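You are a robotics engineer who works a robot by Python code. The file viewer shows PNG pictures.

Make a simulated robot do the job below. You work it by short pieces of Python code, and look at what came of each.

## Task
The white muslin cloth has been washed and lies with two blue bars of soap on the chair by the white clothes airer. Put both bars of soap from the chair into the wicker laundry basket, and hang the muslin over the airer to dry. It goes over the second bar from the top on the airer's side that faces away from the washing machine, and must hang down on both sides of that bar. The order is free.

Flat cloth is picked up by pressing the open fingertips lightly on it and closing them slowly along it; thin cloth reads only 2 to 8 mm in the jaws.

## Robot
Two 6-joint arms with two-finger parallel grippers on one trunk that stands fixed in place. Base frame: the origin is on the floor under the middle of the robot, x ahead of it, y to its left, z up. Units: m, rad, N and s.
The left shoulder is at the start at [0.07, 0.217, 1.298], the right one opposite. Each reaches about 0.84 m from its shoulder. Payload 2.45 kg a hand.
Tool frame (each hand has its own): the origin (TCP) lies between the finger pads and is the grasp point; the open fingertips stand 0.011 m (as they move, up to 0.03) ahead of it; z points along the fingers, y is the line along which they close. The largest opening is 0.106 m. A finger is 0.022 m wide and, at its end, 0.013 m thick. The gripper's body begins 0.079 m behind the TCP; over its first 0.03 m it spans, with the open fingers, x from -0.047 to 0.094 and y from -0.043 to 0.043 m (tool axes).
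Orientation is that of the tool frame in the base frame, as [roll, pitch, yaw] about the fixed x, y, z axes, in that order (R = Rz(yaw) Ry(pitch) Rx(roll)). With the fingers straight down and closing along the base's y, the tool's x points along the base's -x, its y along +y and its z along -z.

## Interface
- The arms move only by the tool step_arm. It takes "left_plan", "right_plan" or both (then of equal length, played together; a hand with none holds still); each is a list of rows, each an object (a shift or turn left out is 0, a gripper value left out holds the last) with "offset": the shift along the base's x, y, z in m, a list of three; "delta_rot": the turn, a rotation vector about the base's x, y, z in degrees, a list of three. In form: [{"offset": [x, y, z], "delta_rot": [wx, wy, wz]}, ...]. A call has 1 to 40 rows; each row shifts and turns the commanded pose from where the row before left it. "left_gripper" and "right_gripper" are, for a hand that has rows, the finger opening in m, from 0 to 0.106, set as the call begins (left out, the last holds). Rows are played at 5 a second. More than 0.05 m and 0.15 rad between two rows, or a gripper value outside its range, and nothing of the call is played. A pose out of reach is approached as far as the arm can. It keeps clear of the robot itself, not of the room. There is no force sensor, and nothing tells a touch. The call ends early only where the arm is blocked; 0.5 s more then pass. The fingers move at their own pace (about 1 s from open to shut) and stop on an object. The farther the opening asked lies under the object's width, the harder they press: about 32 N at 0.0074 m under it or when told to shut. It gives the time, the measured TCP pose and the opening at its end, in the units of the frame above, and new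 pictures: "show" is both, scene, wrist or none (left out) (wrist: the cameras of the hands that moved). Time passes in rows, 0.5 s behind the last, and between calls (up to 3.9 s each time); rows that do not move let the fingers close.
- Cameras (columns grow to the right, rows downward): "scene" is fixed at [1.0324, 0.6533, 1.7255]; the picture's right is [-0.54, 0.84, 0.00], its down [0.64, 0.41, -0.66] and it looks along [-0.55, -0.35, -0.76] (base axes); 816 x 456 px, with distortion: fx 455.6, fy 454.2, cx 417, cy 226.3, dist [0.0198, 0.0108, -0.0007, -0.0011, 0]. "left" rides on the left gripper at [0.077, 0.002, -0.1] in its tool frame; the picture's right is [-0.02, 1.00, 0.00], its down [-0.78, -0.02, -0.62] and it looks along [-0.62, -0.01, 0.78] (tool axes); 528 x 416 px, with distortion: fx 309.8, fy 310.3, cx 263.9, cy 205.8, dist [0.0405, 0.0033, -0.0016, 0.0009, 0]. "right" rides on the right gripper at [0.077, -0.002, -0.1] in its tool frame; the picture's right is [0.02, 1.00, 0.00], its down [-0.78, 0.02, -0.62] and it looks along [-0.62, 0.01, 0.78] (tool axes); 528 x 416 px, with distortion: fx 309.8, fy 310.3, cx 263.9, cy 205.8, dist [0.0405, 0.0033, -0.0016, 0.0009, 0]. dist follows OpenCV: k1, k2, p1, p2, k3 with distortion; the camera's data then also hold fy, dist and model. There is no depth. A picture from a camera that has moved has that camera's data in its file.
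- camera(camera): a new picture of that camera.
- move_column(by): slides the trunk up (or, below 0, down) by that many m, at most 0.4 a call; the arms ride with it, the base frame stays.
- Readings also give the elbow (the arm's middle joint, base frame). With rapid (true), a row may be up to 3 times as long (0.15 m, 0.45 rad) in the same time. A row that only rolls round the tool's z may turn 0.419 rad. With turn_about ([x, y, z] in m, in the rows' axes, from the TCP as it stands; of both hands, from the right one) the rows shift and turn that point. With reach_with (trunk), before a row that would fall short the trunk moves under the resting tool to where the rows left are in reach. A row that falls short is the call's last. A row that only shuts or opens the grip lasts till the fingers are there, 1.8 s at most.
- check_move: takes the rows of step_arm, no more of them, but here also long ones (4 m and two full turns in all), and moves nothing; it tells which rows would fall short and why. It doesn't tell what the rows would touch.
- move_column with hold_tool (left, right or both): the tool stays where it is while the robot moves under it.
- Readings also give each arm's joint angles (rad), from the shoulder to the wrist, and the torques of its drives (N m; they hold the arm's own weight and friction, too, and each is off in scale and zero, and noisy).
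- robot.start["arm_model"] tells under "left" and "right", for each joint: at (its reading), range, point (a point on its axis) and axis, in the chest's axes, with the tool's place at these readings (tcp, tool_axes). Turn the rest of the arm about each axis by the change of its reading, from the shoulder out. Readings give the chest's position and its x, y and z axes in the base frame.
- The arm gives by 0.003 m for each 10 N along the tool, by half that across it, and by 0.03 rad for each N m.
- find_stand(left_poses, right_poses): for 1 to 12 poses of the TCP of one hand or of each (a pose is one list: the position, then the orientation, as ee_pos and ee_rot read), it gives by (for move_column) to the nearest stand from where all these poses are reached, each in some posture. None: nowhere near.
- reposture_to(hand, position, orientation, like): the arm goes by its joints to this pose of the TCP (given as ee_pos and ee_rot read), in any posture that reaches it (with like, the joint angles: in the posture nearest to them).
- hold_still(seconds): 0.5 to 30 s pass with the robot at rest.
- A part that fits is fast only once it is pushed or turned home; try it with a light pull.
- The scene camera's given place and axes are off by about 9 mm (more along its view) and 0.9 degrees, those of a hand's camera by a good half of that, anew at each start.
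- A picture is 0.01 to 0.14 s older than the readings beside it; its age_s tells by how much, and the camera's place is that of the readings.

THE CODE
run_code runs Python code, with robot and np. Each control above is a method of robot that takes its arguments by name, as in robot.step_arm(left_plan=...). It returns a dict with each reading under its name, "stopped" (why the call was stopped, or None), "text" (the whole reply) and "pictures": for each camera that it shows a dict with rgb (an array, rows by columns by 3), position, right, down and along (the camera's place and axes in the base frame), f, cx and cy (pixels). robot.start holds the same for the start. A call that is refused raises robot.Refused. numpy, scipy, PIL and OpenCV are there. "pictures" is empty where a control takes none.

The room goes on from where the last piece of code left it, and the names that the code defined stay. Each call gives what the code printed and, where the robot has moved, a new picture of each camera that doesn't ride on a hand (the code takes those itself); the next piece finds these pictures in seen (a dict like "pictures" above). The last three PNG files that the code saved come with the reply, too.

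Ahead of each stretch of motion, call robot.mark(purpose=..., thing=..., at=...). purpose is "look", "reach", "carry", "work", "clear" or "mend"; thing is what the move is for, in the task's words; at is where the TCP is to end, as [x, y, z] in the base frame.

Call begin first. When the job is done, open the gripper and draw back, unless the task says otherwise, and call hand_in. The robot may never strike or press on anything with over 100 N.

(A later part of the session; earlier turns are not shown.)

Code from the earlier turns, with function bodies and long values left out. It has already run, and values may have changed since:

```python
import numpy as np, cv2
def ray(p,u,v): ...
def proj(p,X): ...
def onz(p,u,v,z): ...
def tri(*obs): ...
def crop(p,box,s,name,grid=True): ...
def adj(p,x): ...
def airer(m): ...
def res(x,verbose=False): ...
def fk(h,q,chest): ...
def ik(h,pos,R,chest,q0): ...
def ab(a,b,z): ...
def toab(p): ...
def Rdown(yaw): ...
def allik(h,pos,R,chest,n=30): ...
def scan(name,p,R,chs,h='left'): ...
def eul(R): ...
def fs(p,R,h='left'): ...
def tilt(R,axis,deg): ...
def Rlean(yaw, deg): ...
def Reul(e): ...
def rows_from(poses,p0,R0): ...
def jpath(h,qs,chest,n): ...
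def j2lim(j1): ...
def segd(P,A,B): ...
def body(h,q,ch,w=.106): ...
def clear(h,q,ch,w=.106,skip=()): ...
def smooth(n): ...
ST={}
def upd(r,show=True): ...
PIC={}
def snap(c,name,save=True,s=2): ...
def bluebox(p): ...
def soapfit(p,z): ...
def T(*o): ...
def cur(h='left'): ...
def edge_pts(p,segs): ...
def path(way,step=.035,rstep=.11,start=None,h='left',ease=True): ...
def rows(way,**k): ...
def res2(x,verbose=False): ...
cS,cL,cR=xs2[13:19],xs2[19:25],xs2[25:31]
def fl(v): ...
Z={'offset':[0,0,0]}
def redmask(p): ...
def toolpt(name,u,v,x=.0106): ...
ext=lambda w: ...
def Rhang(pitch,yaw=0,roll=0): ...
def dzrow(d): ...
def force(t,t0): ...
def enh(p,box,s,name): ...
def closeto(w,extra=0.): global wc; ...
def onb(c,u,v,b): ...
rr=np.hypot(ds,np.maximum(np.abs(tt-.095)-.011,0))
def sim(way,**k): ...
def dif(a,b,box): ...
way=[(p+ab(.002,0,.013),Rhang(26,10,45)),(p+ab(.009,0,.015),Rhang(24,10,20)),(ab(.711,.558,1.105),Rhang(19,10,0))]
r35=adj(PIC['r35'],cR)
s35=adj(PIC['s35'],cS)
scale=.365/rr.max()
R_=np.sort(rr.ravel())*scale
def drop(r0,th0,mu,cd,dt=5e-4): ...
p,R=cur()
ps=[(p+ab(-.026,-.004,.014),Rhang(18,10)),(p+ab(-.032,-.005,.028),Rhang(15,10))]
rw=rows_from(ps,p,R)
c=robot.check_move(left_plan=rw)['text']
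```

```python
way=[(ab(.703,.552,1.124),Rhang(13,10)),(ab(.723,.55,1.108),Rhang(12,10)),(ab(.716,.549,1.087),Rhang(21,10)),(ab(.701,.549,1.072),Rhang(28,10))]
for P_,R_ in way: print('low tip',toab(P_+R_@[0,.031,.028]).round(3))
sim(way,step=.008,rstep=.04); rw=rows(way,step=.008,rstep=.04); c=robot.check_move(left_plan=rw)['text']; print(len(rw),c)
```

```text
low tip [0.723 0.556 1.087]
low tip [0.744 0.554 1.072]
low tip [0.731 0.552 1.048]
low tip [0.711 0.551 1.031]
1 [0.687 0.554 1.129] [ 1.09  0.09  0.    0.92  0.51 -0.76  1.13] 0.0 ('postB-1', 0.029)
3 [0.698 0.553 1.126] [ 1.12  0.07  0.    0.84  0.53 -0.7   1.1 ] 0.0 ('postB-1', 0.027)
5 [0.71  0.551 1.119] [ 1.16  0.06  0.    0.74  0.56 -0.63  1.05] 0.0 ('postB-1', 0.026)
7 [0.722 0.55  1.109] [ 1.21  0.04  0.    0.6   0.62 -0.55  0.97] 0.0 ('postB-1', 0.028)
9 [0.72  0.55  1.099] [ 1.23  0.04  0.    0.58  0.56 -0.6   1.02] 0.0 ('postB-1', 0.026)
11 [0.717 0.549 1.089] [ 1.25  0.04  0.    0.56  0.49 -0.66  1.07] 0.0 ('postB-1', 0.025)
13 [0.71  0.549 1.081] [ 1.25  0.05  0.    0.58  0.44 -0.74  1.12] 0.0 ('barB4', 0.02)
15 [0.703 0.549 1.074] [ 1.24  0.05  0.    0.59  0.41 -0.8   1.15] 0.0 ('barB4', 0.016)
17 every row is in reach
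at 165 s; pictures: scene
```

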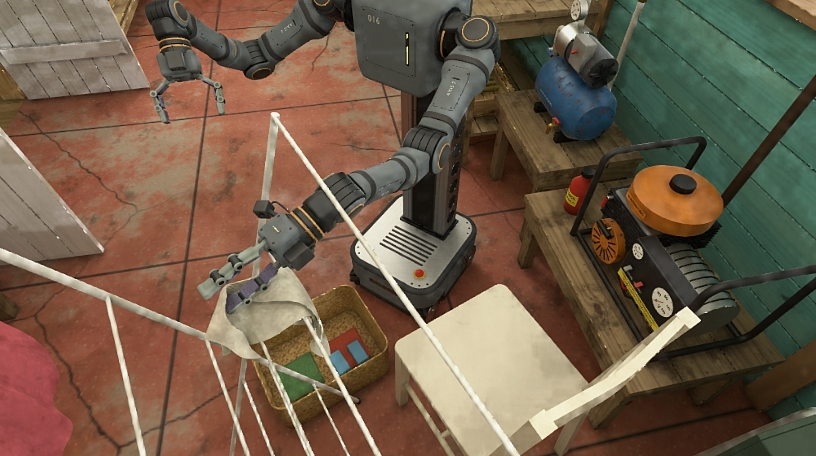

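```python
robot.mark(purpose='mend',thing='lay the white muslin cloth down on the far side of the bar',at=fl(way[-1][0]))
upd(robot.step_arm(left_plan=rw)); print(ST['left_joint torques'])
snap('left','l37'); crop(snap('right','r37',save=False),(220,80,440,320),4,'c.png'); crop(snap('scene','s37',save=False),(170,200,410,456),4,'b.png')
```

```text
stopped: None t 169.2 L ab [0.7024 0.5471 1.0717] rot [-2.06, 0.0, -1.84] w 0.0502 q [1.246, 0.049, 0.0, 0.597, 0.398, -0.817, 1.154] chest 1.1853
[22.94, -0.17, -0.26, 9.55, 0.37, 0.99, 0.02]
at 170 s; pictures: scene, l37.png, c.png, b.png
```

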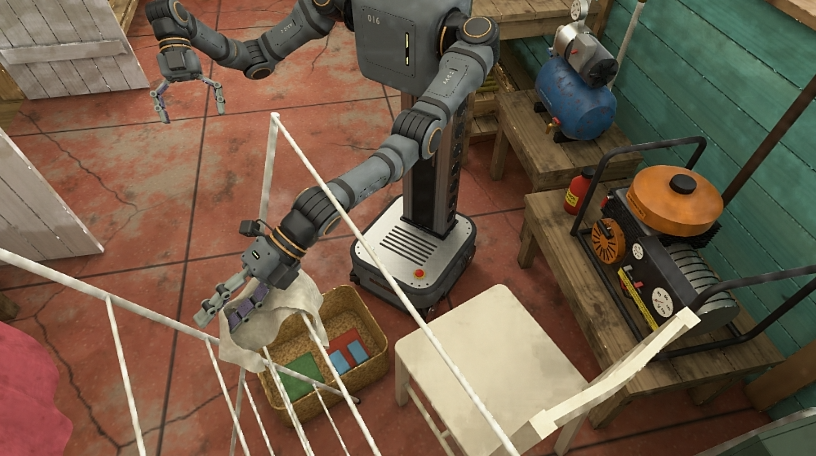

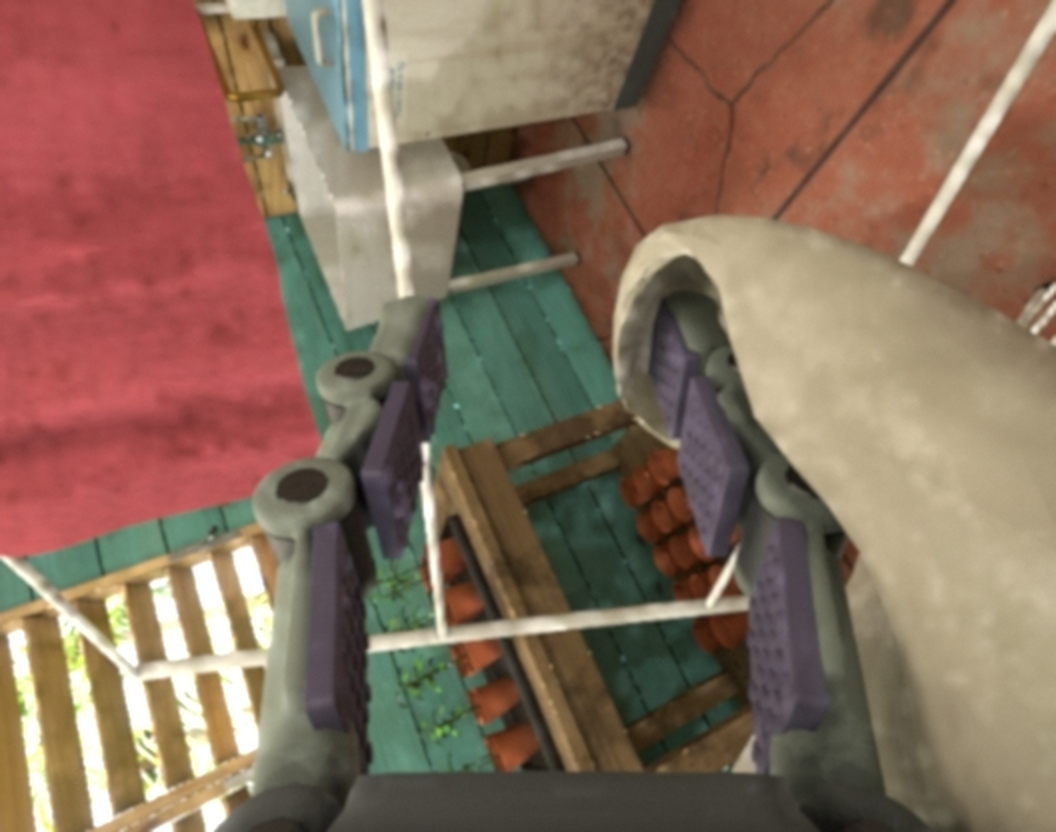

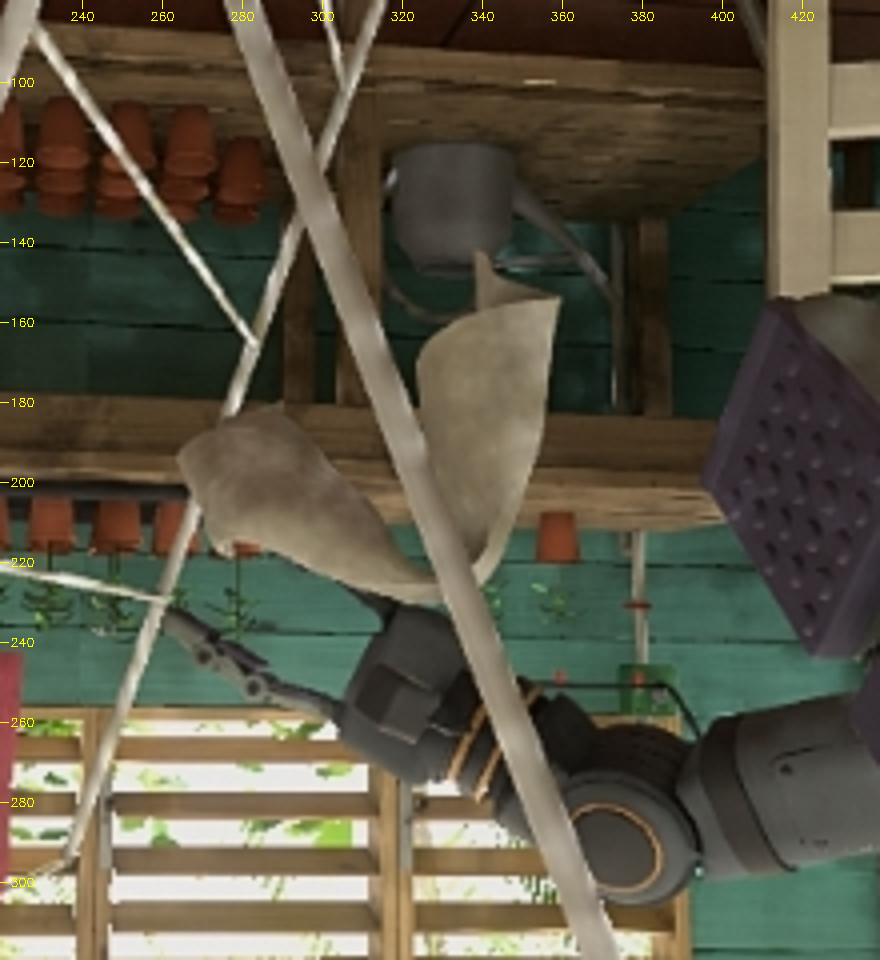

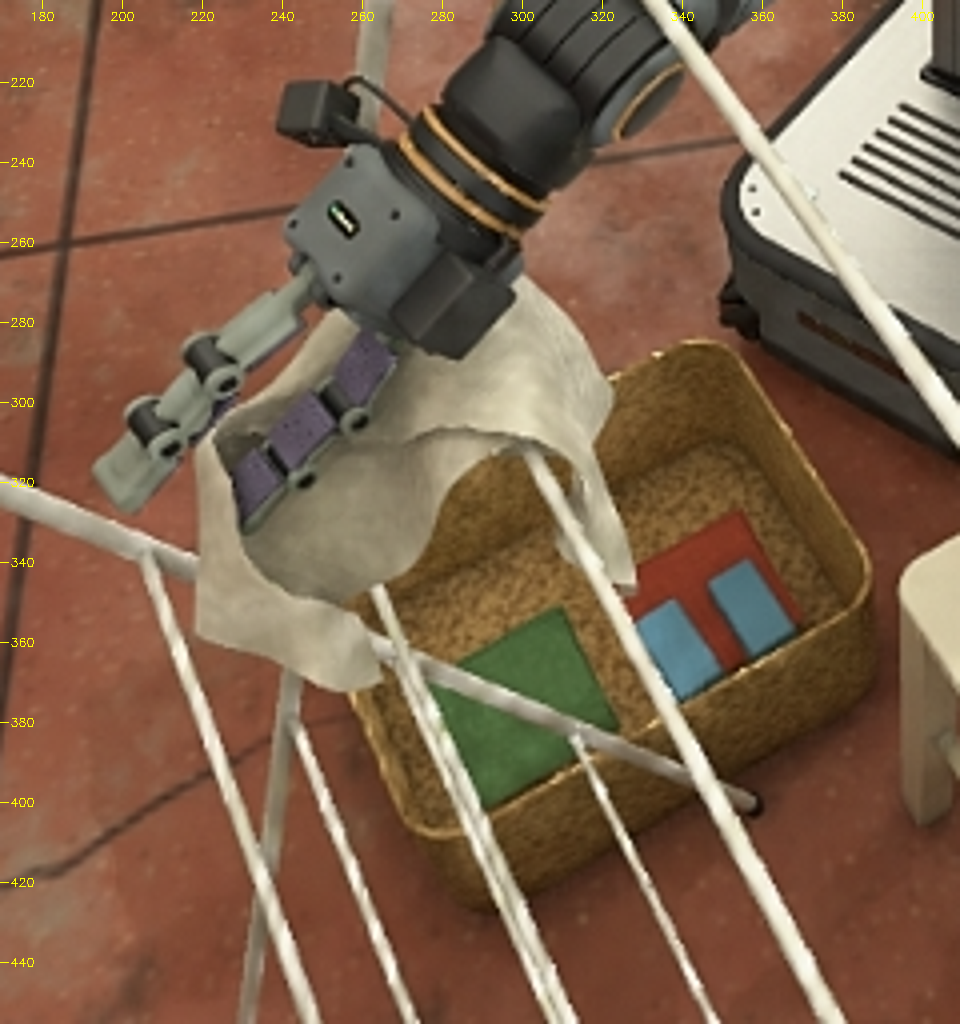

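```python
robot.mark(purpose='clear',thing='white muslin cloth',at=fl(cur()[0]))
upd(robot.step_arm(left_plan=[Z,Z,Z],left_gripper=.10)); print(ST['left_joint torques'])
snap('left','l38'); crop(snap('right','r38',save=False),(220,80,440,320),4,'c.png'); crop(snap('scene','s38',save=False),(170,200,410,456),4,'b.png')
```

```text
stopped: None t 170.9 L ab [0.7025 0.5468 1.0712] rot [-2.063, 0.002, -1.84] w 0.0993 q [1.246, 0.049, 0.0, 0.595, 0.396, -0.819, 1.154] chest 1.1853
[22.52, 0.4, -0.17, 9.77, 0.42, 1.03, 0.05]
at 172 s; pictures: scene, l38.png, c.png, b.png
```

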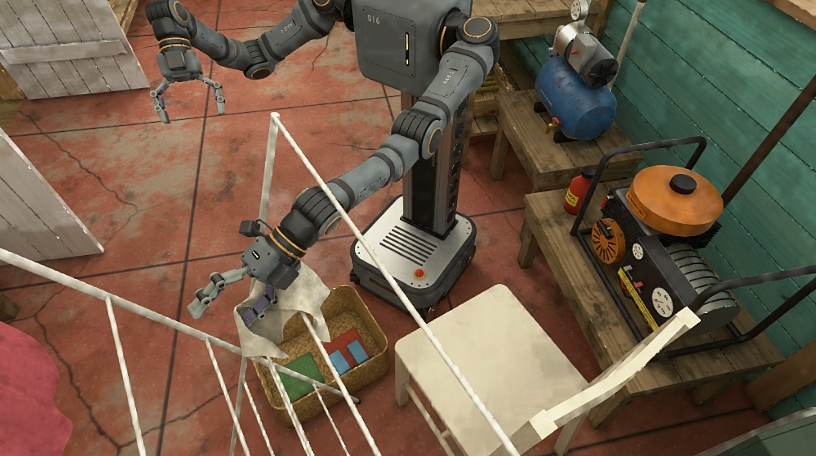

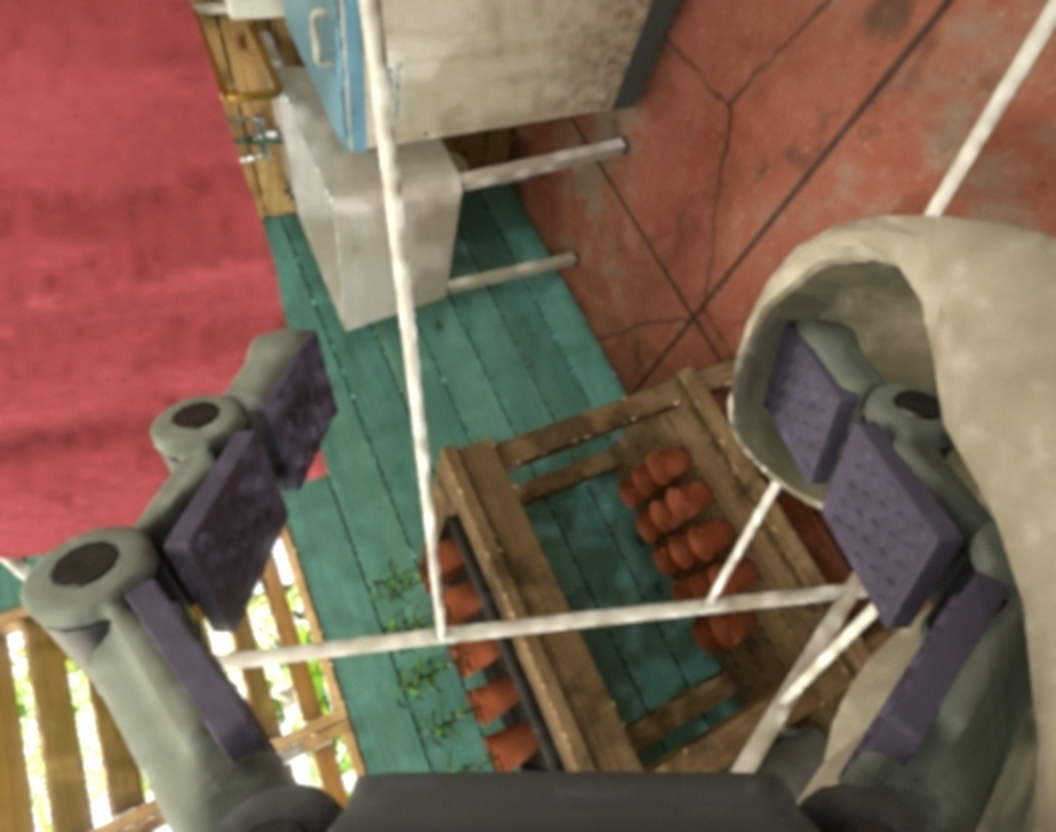

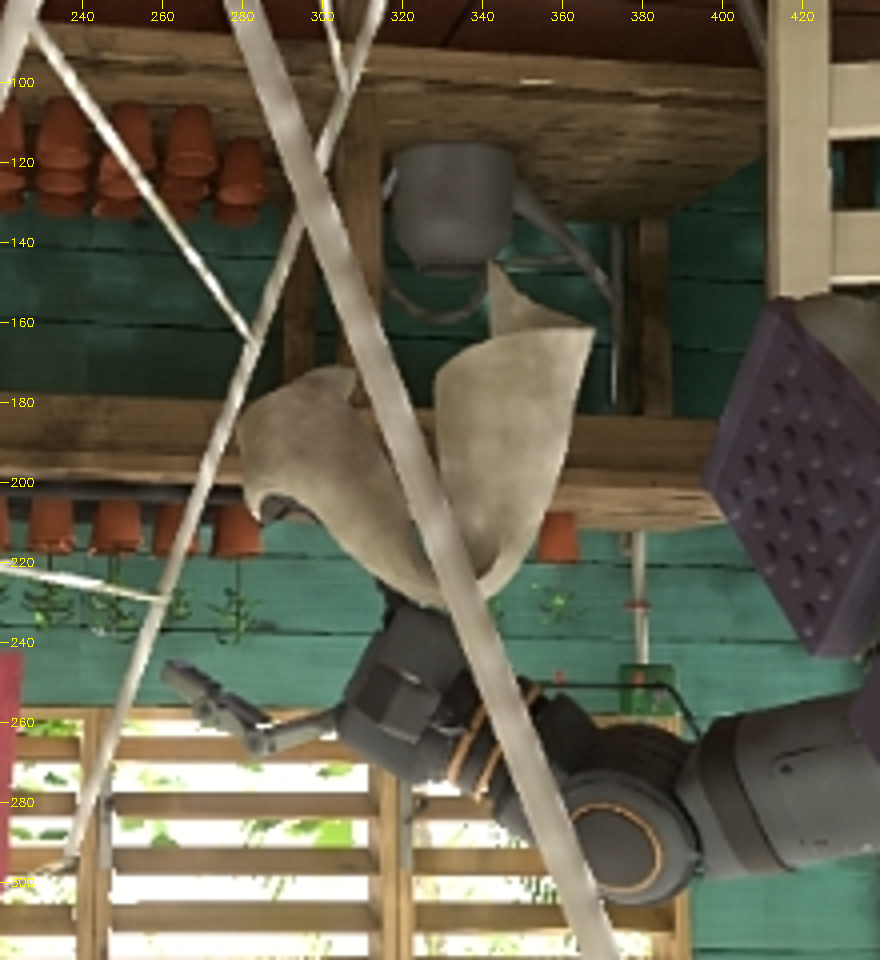

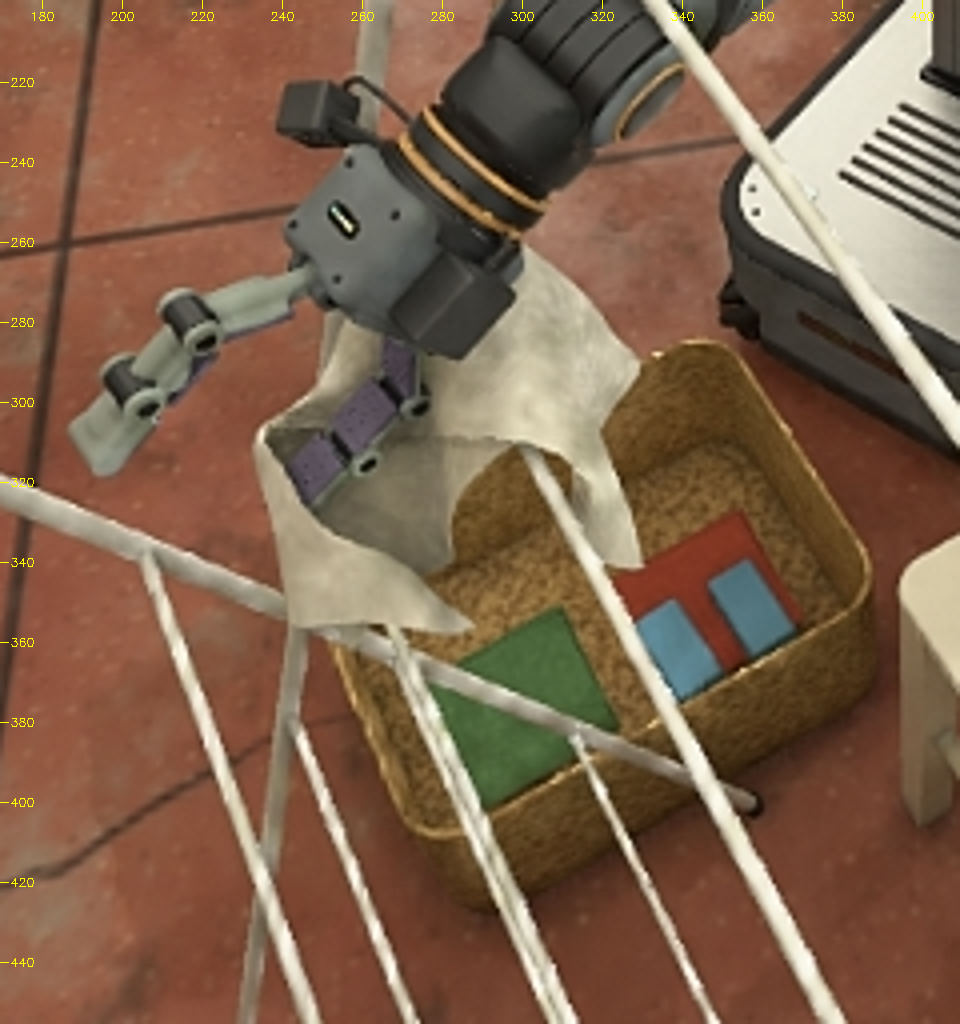

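```python
crop(snap('left','l39',save=False),(330,90,528,330),5,'a.png'); crop(snap('right','r39',save=False),(265,160,345,245),12,'c.png'); crop(snap('scene','s39',save=False),(220,275,310,370),11,'b.png')
p,R=cur(); w=ST['left_width']; r39=adj(PIC['r39'],cR); s39=adj(PIC['s39'],cS); l39=adj(PIC['l39'],cL)
for x in (.011,-.011):
    X=p+R@[x,w/2,ext(w)]; print(toab(X),proj(l39,X),proj(r39,X),proj(s39,X))
```

```text
[0.6926 0.534  1.0213] [[391.8404 155.1876]] [[282.788 202.488]] [[237.9365 320.2798]]
[0.6887 0.5556 1.0213] [[380.7887 197.3298]] [[286.2484 203.8569]] [[244.29   328.7893]]
at 172 s; pictures: a.png, c.png, b.png
```

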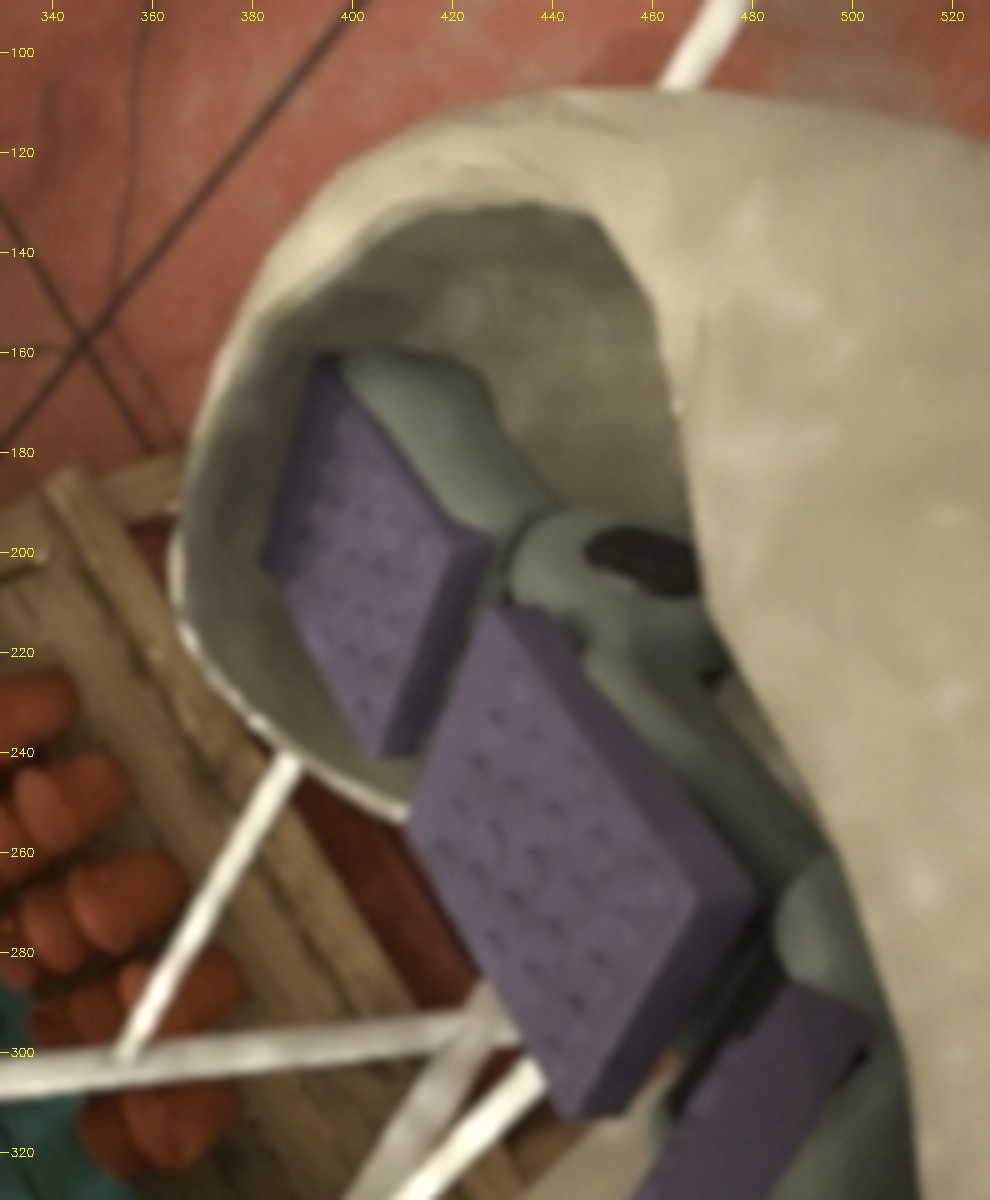

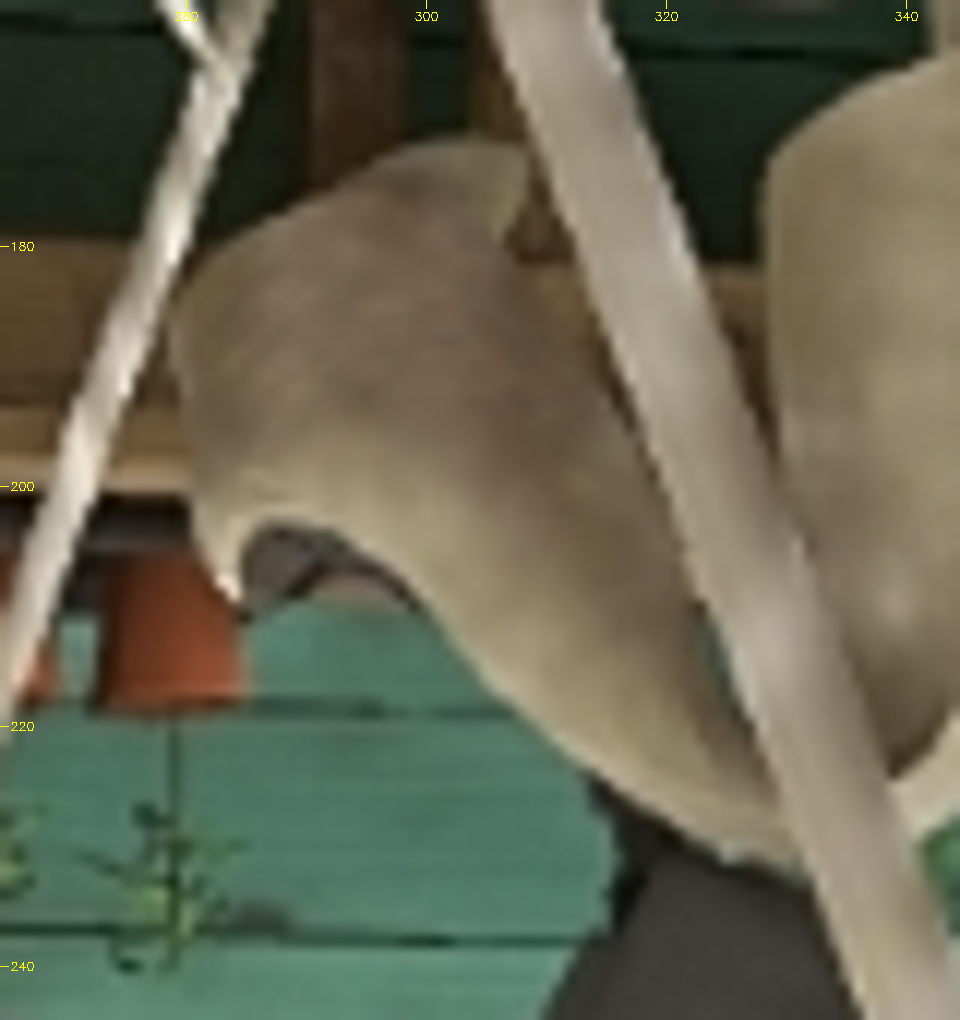

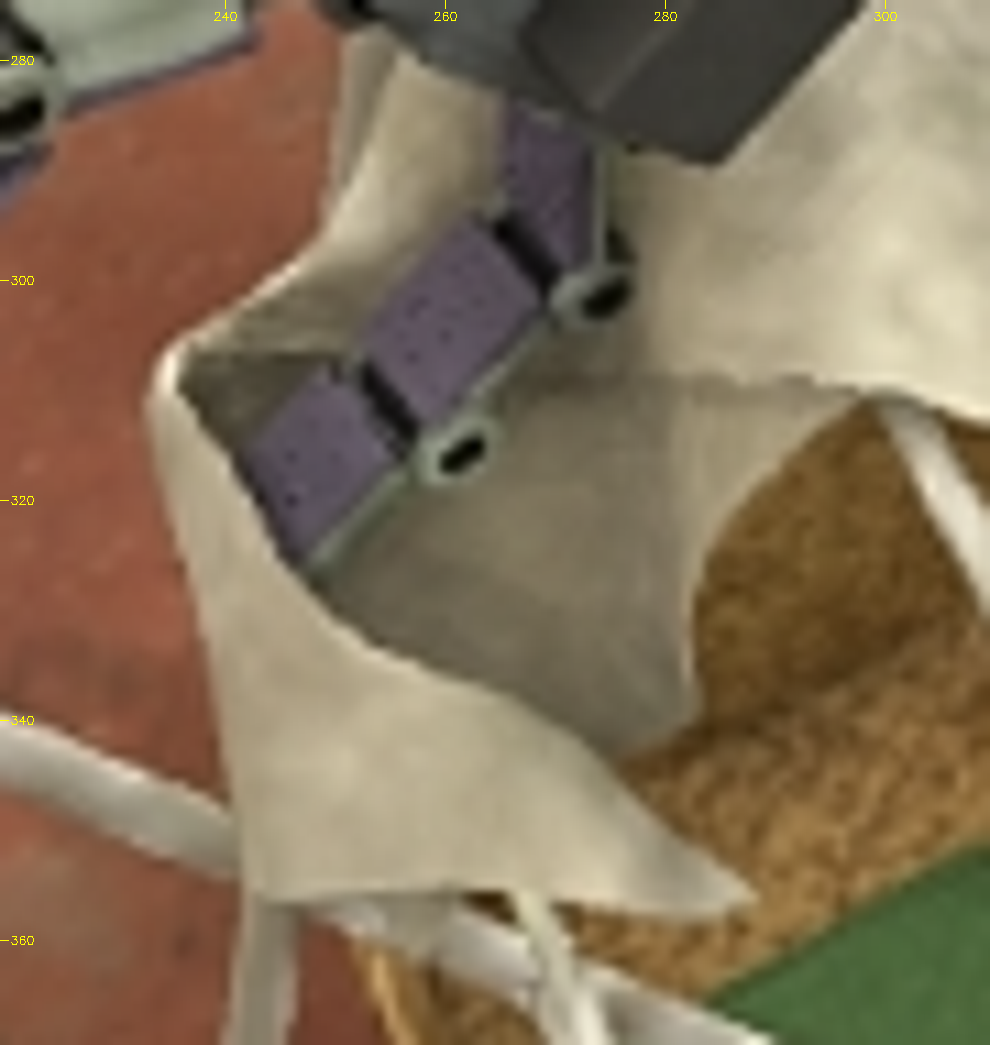

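```python
p,R=cur()
ps=[(p+ab(-.002,0,.002),Rhang(28.5,10)),(ab(.692,.547,1.078),Rhang(30,10)),(ab(.679,.547,1.084),Rhang(31.5,10)),(ab(.666,.547,1.089),Rhang(33,10)),(ab(.656,.547,1.093),Rhang(34,10))]
rw=rows_from(ps,p,R); c=robot.check_move(left_plan=rw)['text']; print(c); sim(ps,step=.008)
if c.startswith('every'):
    robot.mark(purpose='clear',thing='white muslin cloth',at=fl(ps[-1][0]))
    upd(robot.step_arm(left_plan=rw,left_gripper=.04))
    snap('left','l40'); crop(snap('right','r40',save=False),(220,80,440,320),4,'c.png'); crop(snap('scene','s40',save=False),(170,200,410,456),4,'b.png')
```

```text
every row is in reach
1 [0.694 0.547 1.077] [ 1.23  0.06  0.    0.67  0.37 -0.9   1.18] 0.0 ('barB4', 0.022)
3 [0.68  0.547 1.084] [ 1.19  0.07  0.    0.78  0.36 -0.99  1.21] 0.0 ('postB-1', 0.027)
5 [0.666 0.547 1.089] [ 1.16  0.08  0.    0.87  0.35 -1.08  1.24] 0.0 ('barB5', 0.024)
7 [0.656 0.547 1.093] [ 1.14  0.09  0.    0.93  0.34 -1.14  1.25] 0.0 ('barB5', 0.021)
stopped: None t 174.0 L ab [0.657  0.5467 1.093 ] rot [-2.164, 0.0, -1.837] w 0.0405 q [1.148, 0.084, 0.0, 0.915, 0.339, -1.126, 1.253] chest 1.1853
at 176 s; pictures: scene, l40.png, c.png, b.png
```

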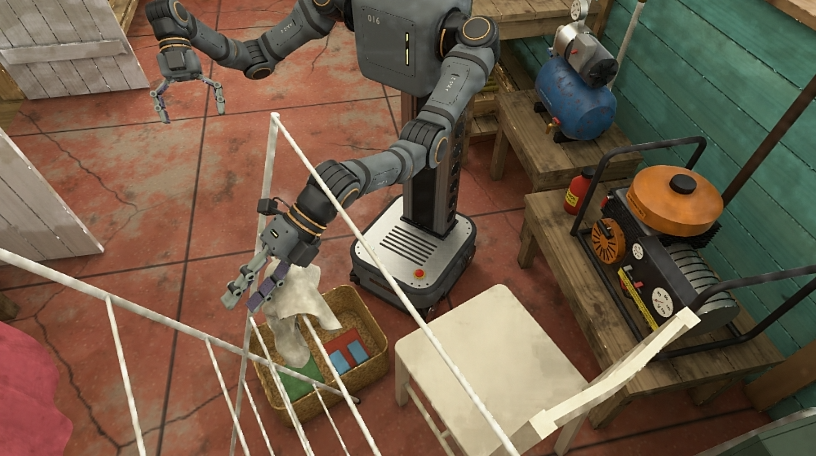

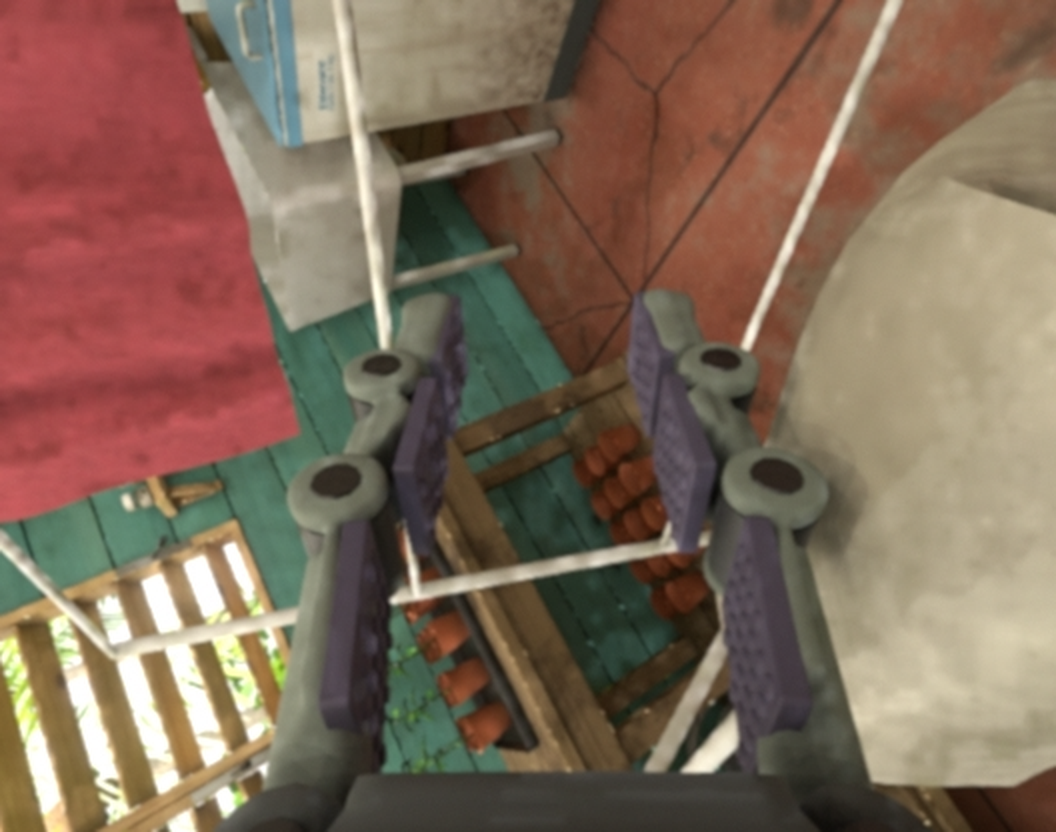

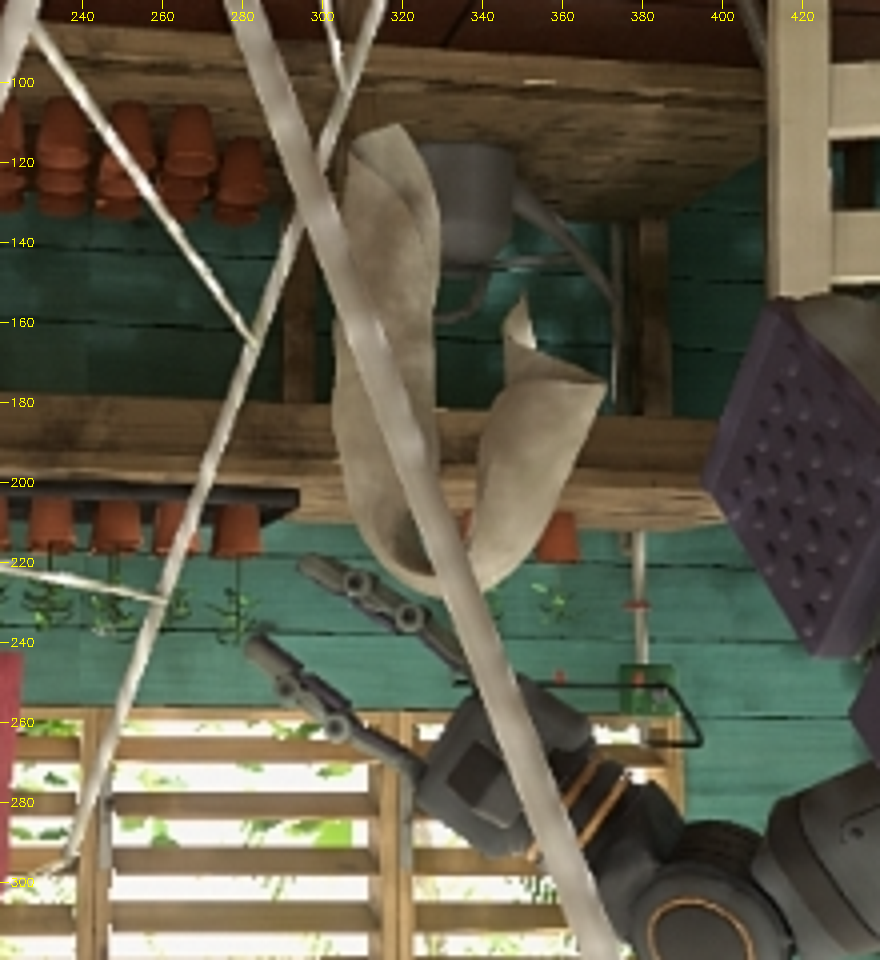

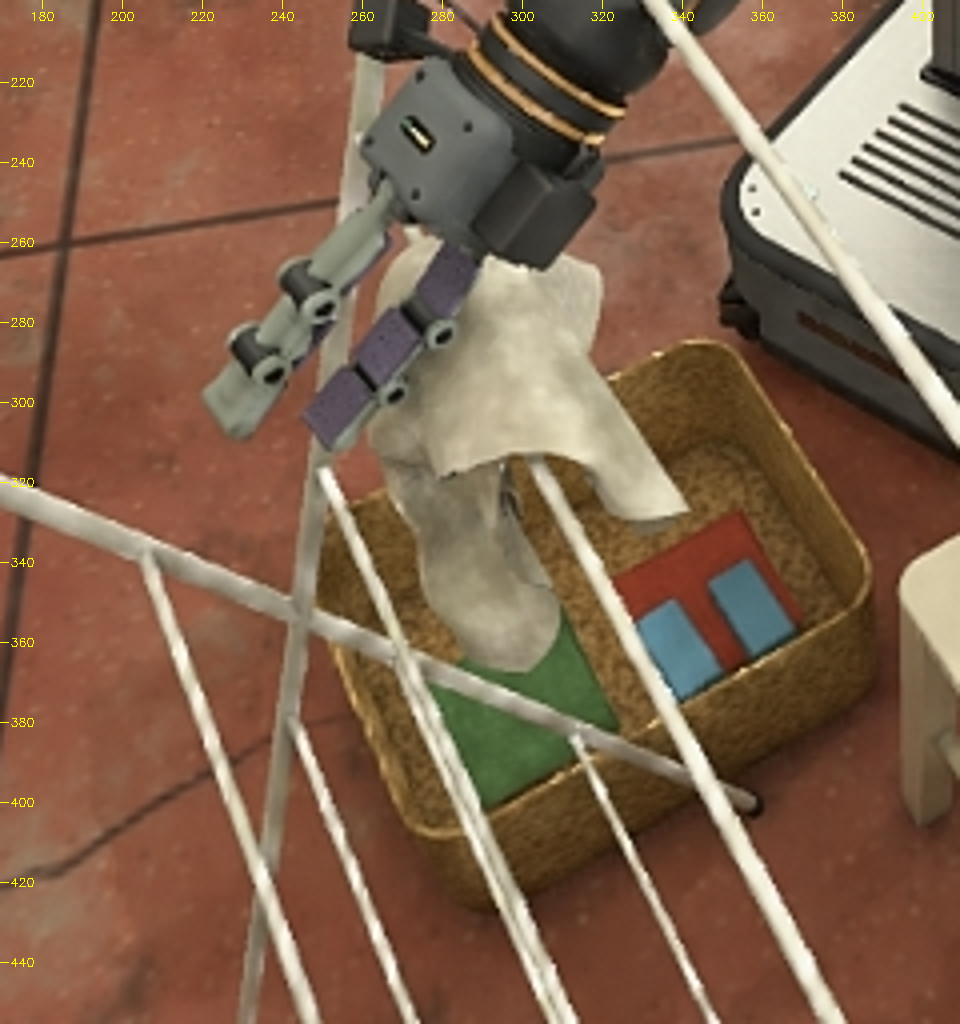

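```python
r=robot.camera(camera='right'); PIC['r41']=r['pictures']['right']; print(r.get('time_s')); crop(PIC['r41'],(270,95,400,250),7,'c.png'); crop(PIC['r40'],(270,95,400,250),7,'a.png')
s41=adj(snap('scene','s41',save=False),cS); crop(s41,(240,240,370,390),7,'b.png'); r41=adj(PIC['r41'],cR)
```

```text
None
at 176 s; pictures: c.png, a.png, b.png
```

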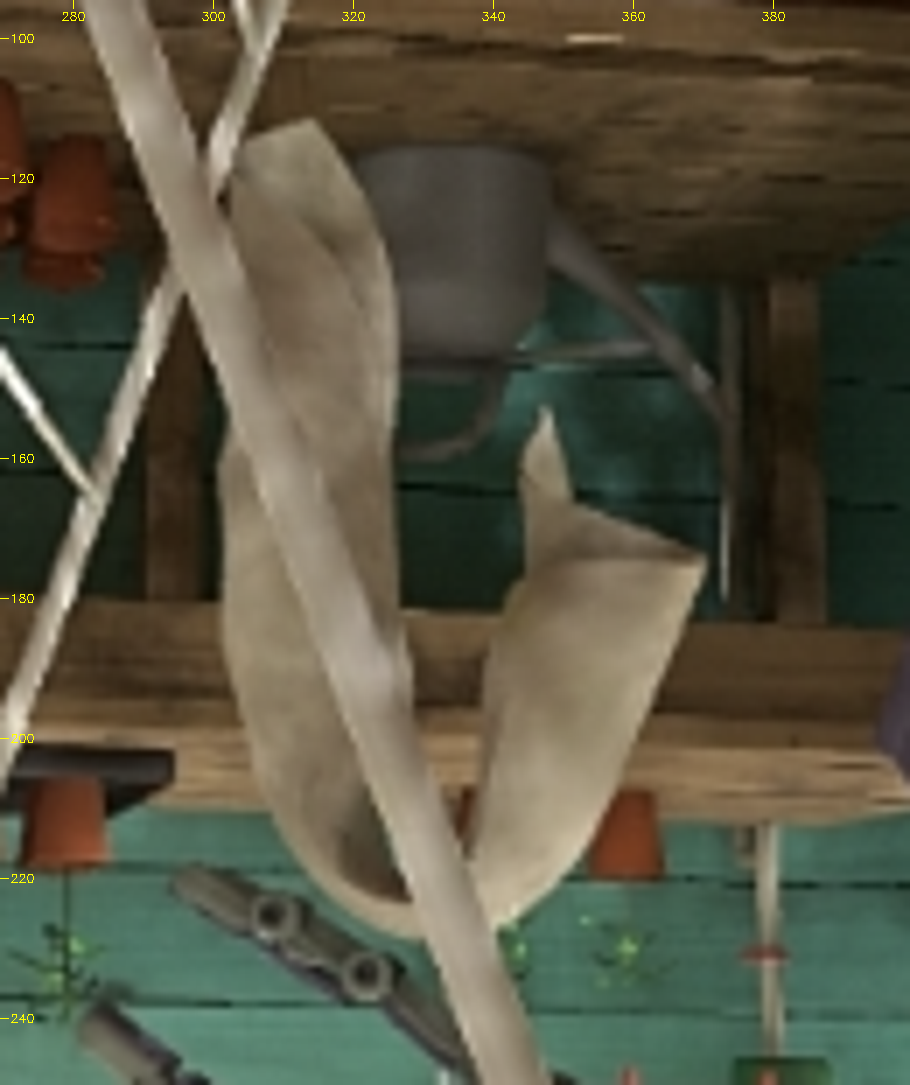

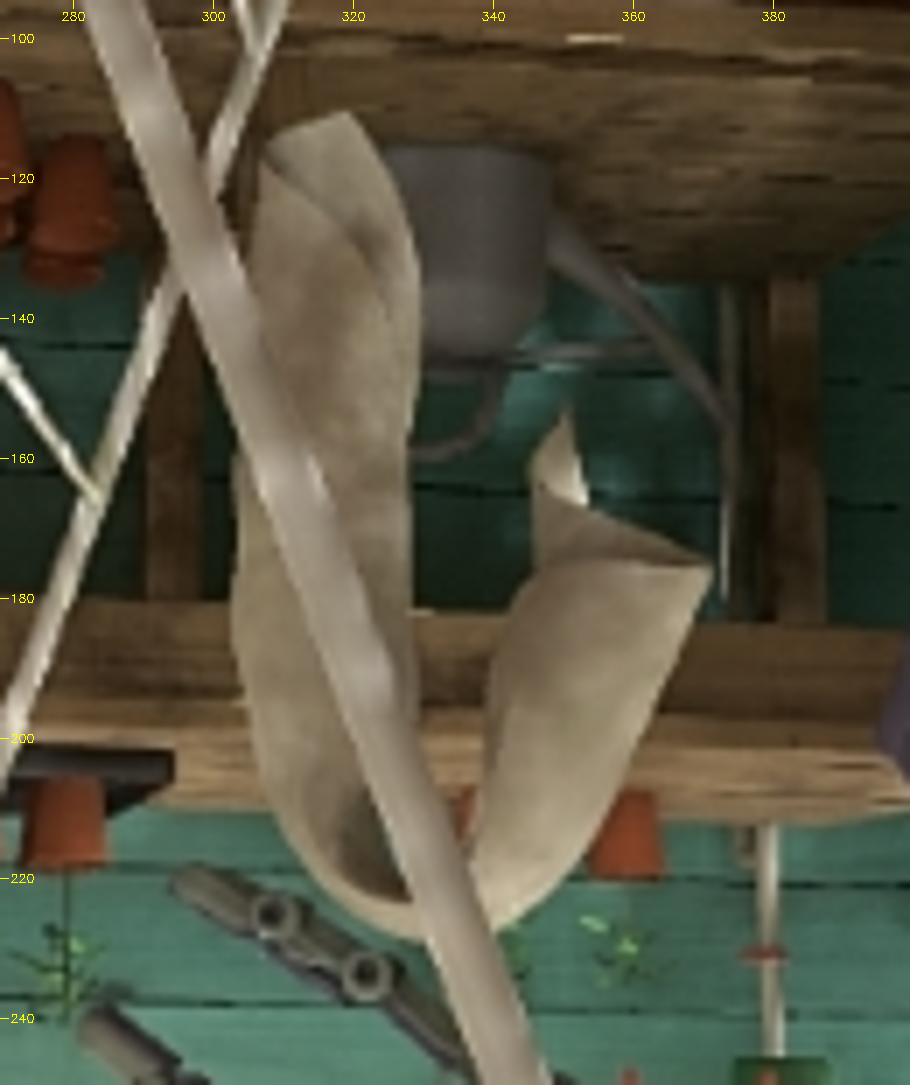

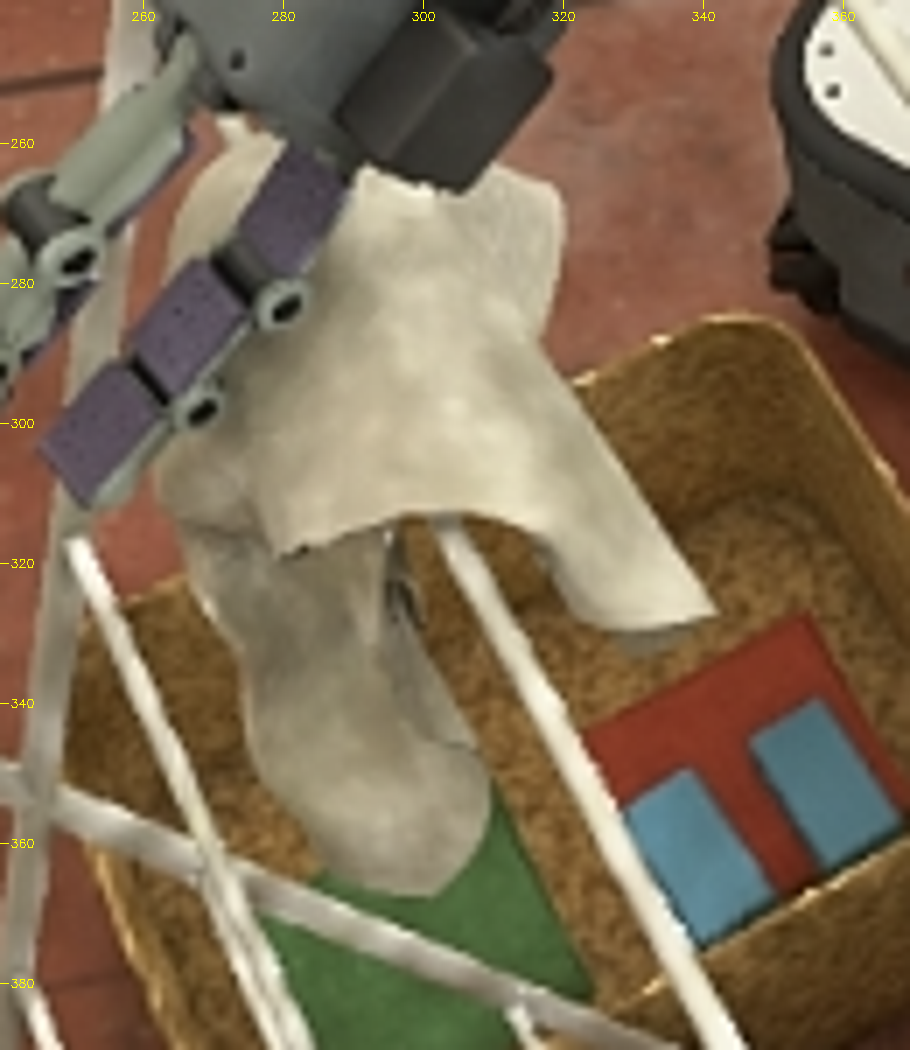

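```python
way=[(ab(.645,.549,1.125),Rhang(22,10)),(ab(.59,.553,1.15),Rhang(15,10)),(ab(.47,.56,1.155),Rhang(15,10))]
sim(way,step=.025,rstep=.08); rw=rows(way,step=.025,rstep=.08); c=robot.check_move(left_plan=rw)['text']; print(len(rw),c)
if c.startswith('every'):
    robot.mark(purpose='clear',thing='white muslin cloth and the airer',at=fl(way[-1][0]))
    upd(robot.step_arm(left_plan=rw))
    snap('left','l42'); crop(snap('right','r42',save=False),(270,95,400,250),7,'c.png'); crop(snap('scene','s42',save=False),(230,210,380,390),6,'b.png')
```

```text
1 [0.651 0.548 1.108] [ 1.08  0.1   0.    1.04  0.38 -1.09  1.25] 0.0 ('postB-1', 0.027)
3 [0.637 0.55  1.129] [ 0.99  0.14  0.    1.19  0.45 -1.03  1.26] 0.0 ('postB-1', 0.031)
5 [0.593 0.553 1.149] [ 0.85  0.23  0.    1.45  0.55 -1.04  1.3 ] 0.0 ('postB-1', 0.04)
7 [0.544 0.556 1.152] [ 0.74  0.36  0.    1.64  0.64 -1.08  1.39] 0.0 ('postB-1', 0.061)
9 [0.501 0.558 1.154] [ 0.64  0.52  0.    1.78  0.75 -1.08  1.48] 0.0 ('barB5', 0.09)
11 [0.47  0.56  1.155] [ 0.55  0.68  0.    1.87  0.85 -1.04  1.57] 0.0 ('barB5', 0.101)
12 every row is in reach
stopped: None t 178.9 L ab [0.4676 0.5603 1.1565] rot [-1.827, -0.005, -1.839] w 0.0405 q [0.541, 0.689, 0.0, 1.88, 0.853, -1.018, 1.576] chest 1.1856
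at 179 s; pictures: scene, l42.png, c.png, b.png
```

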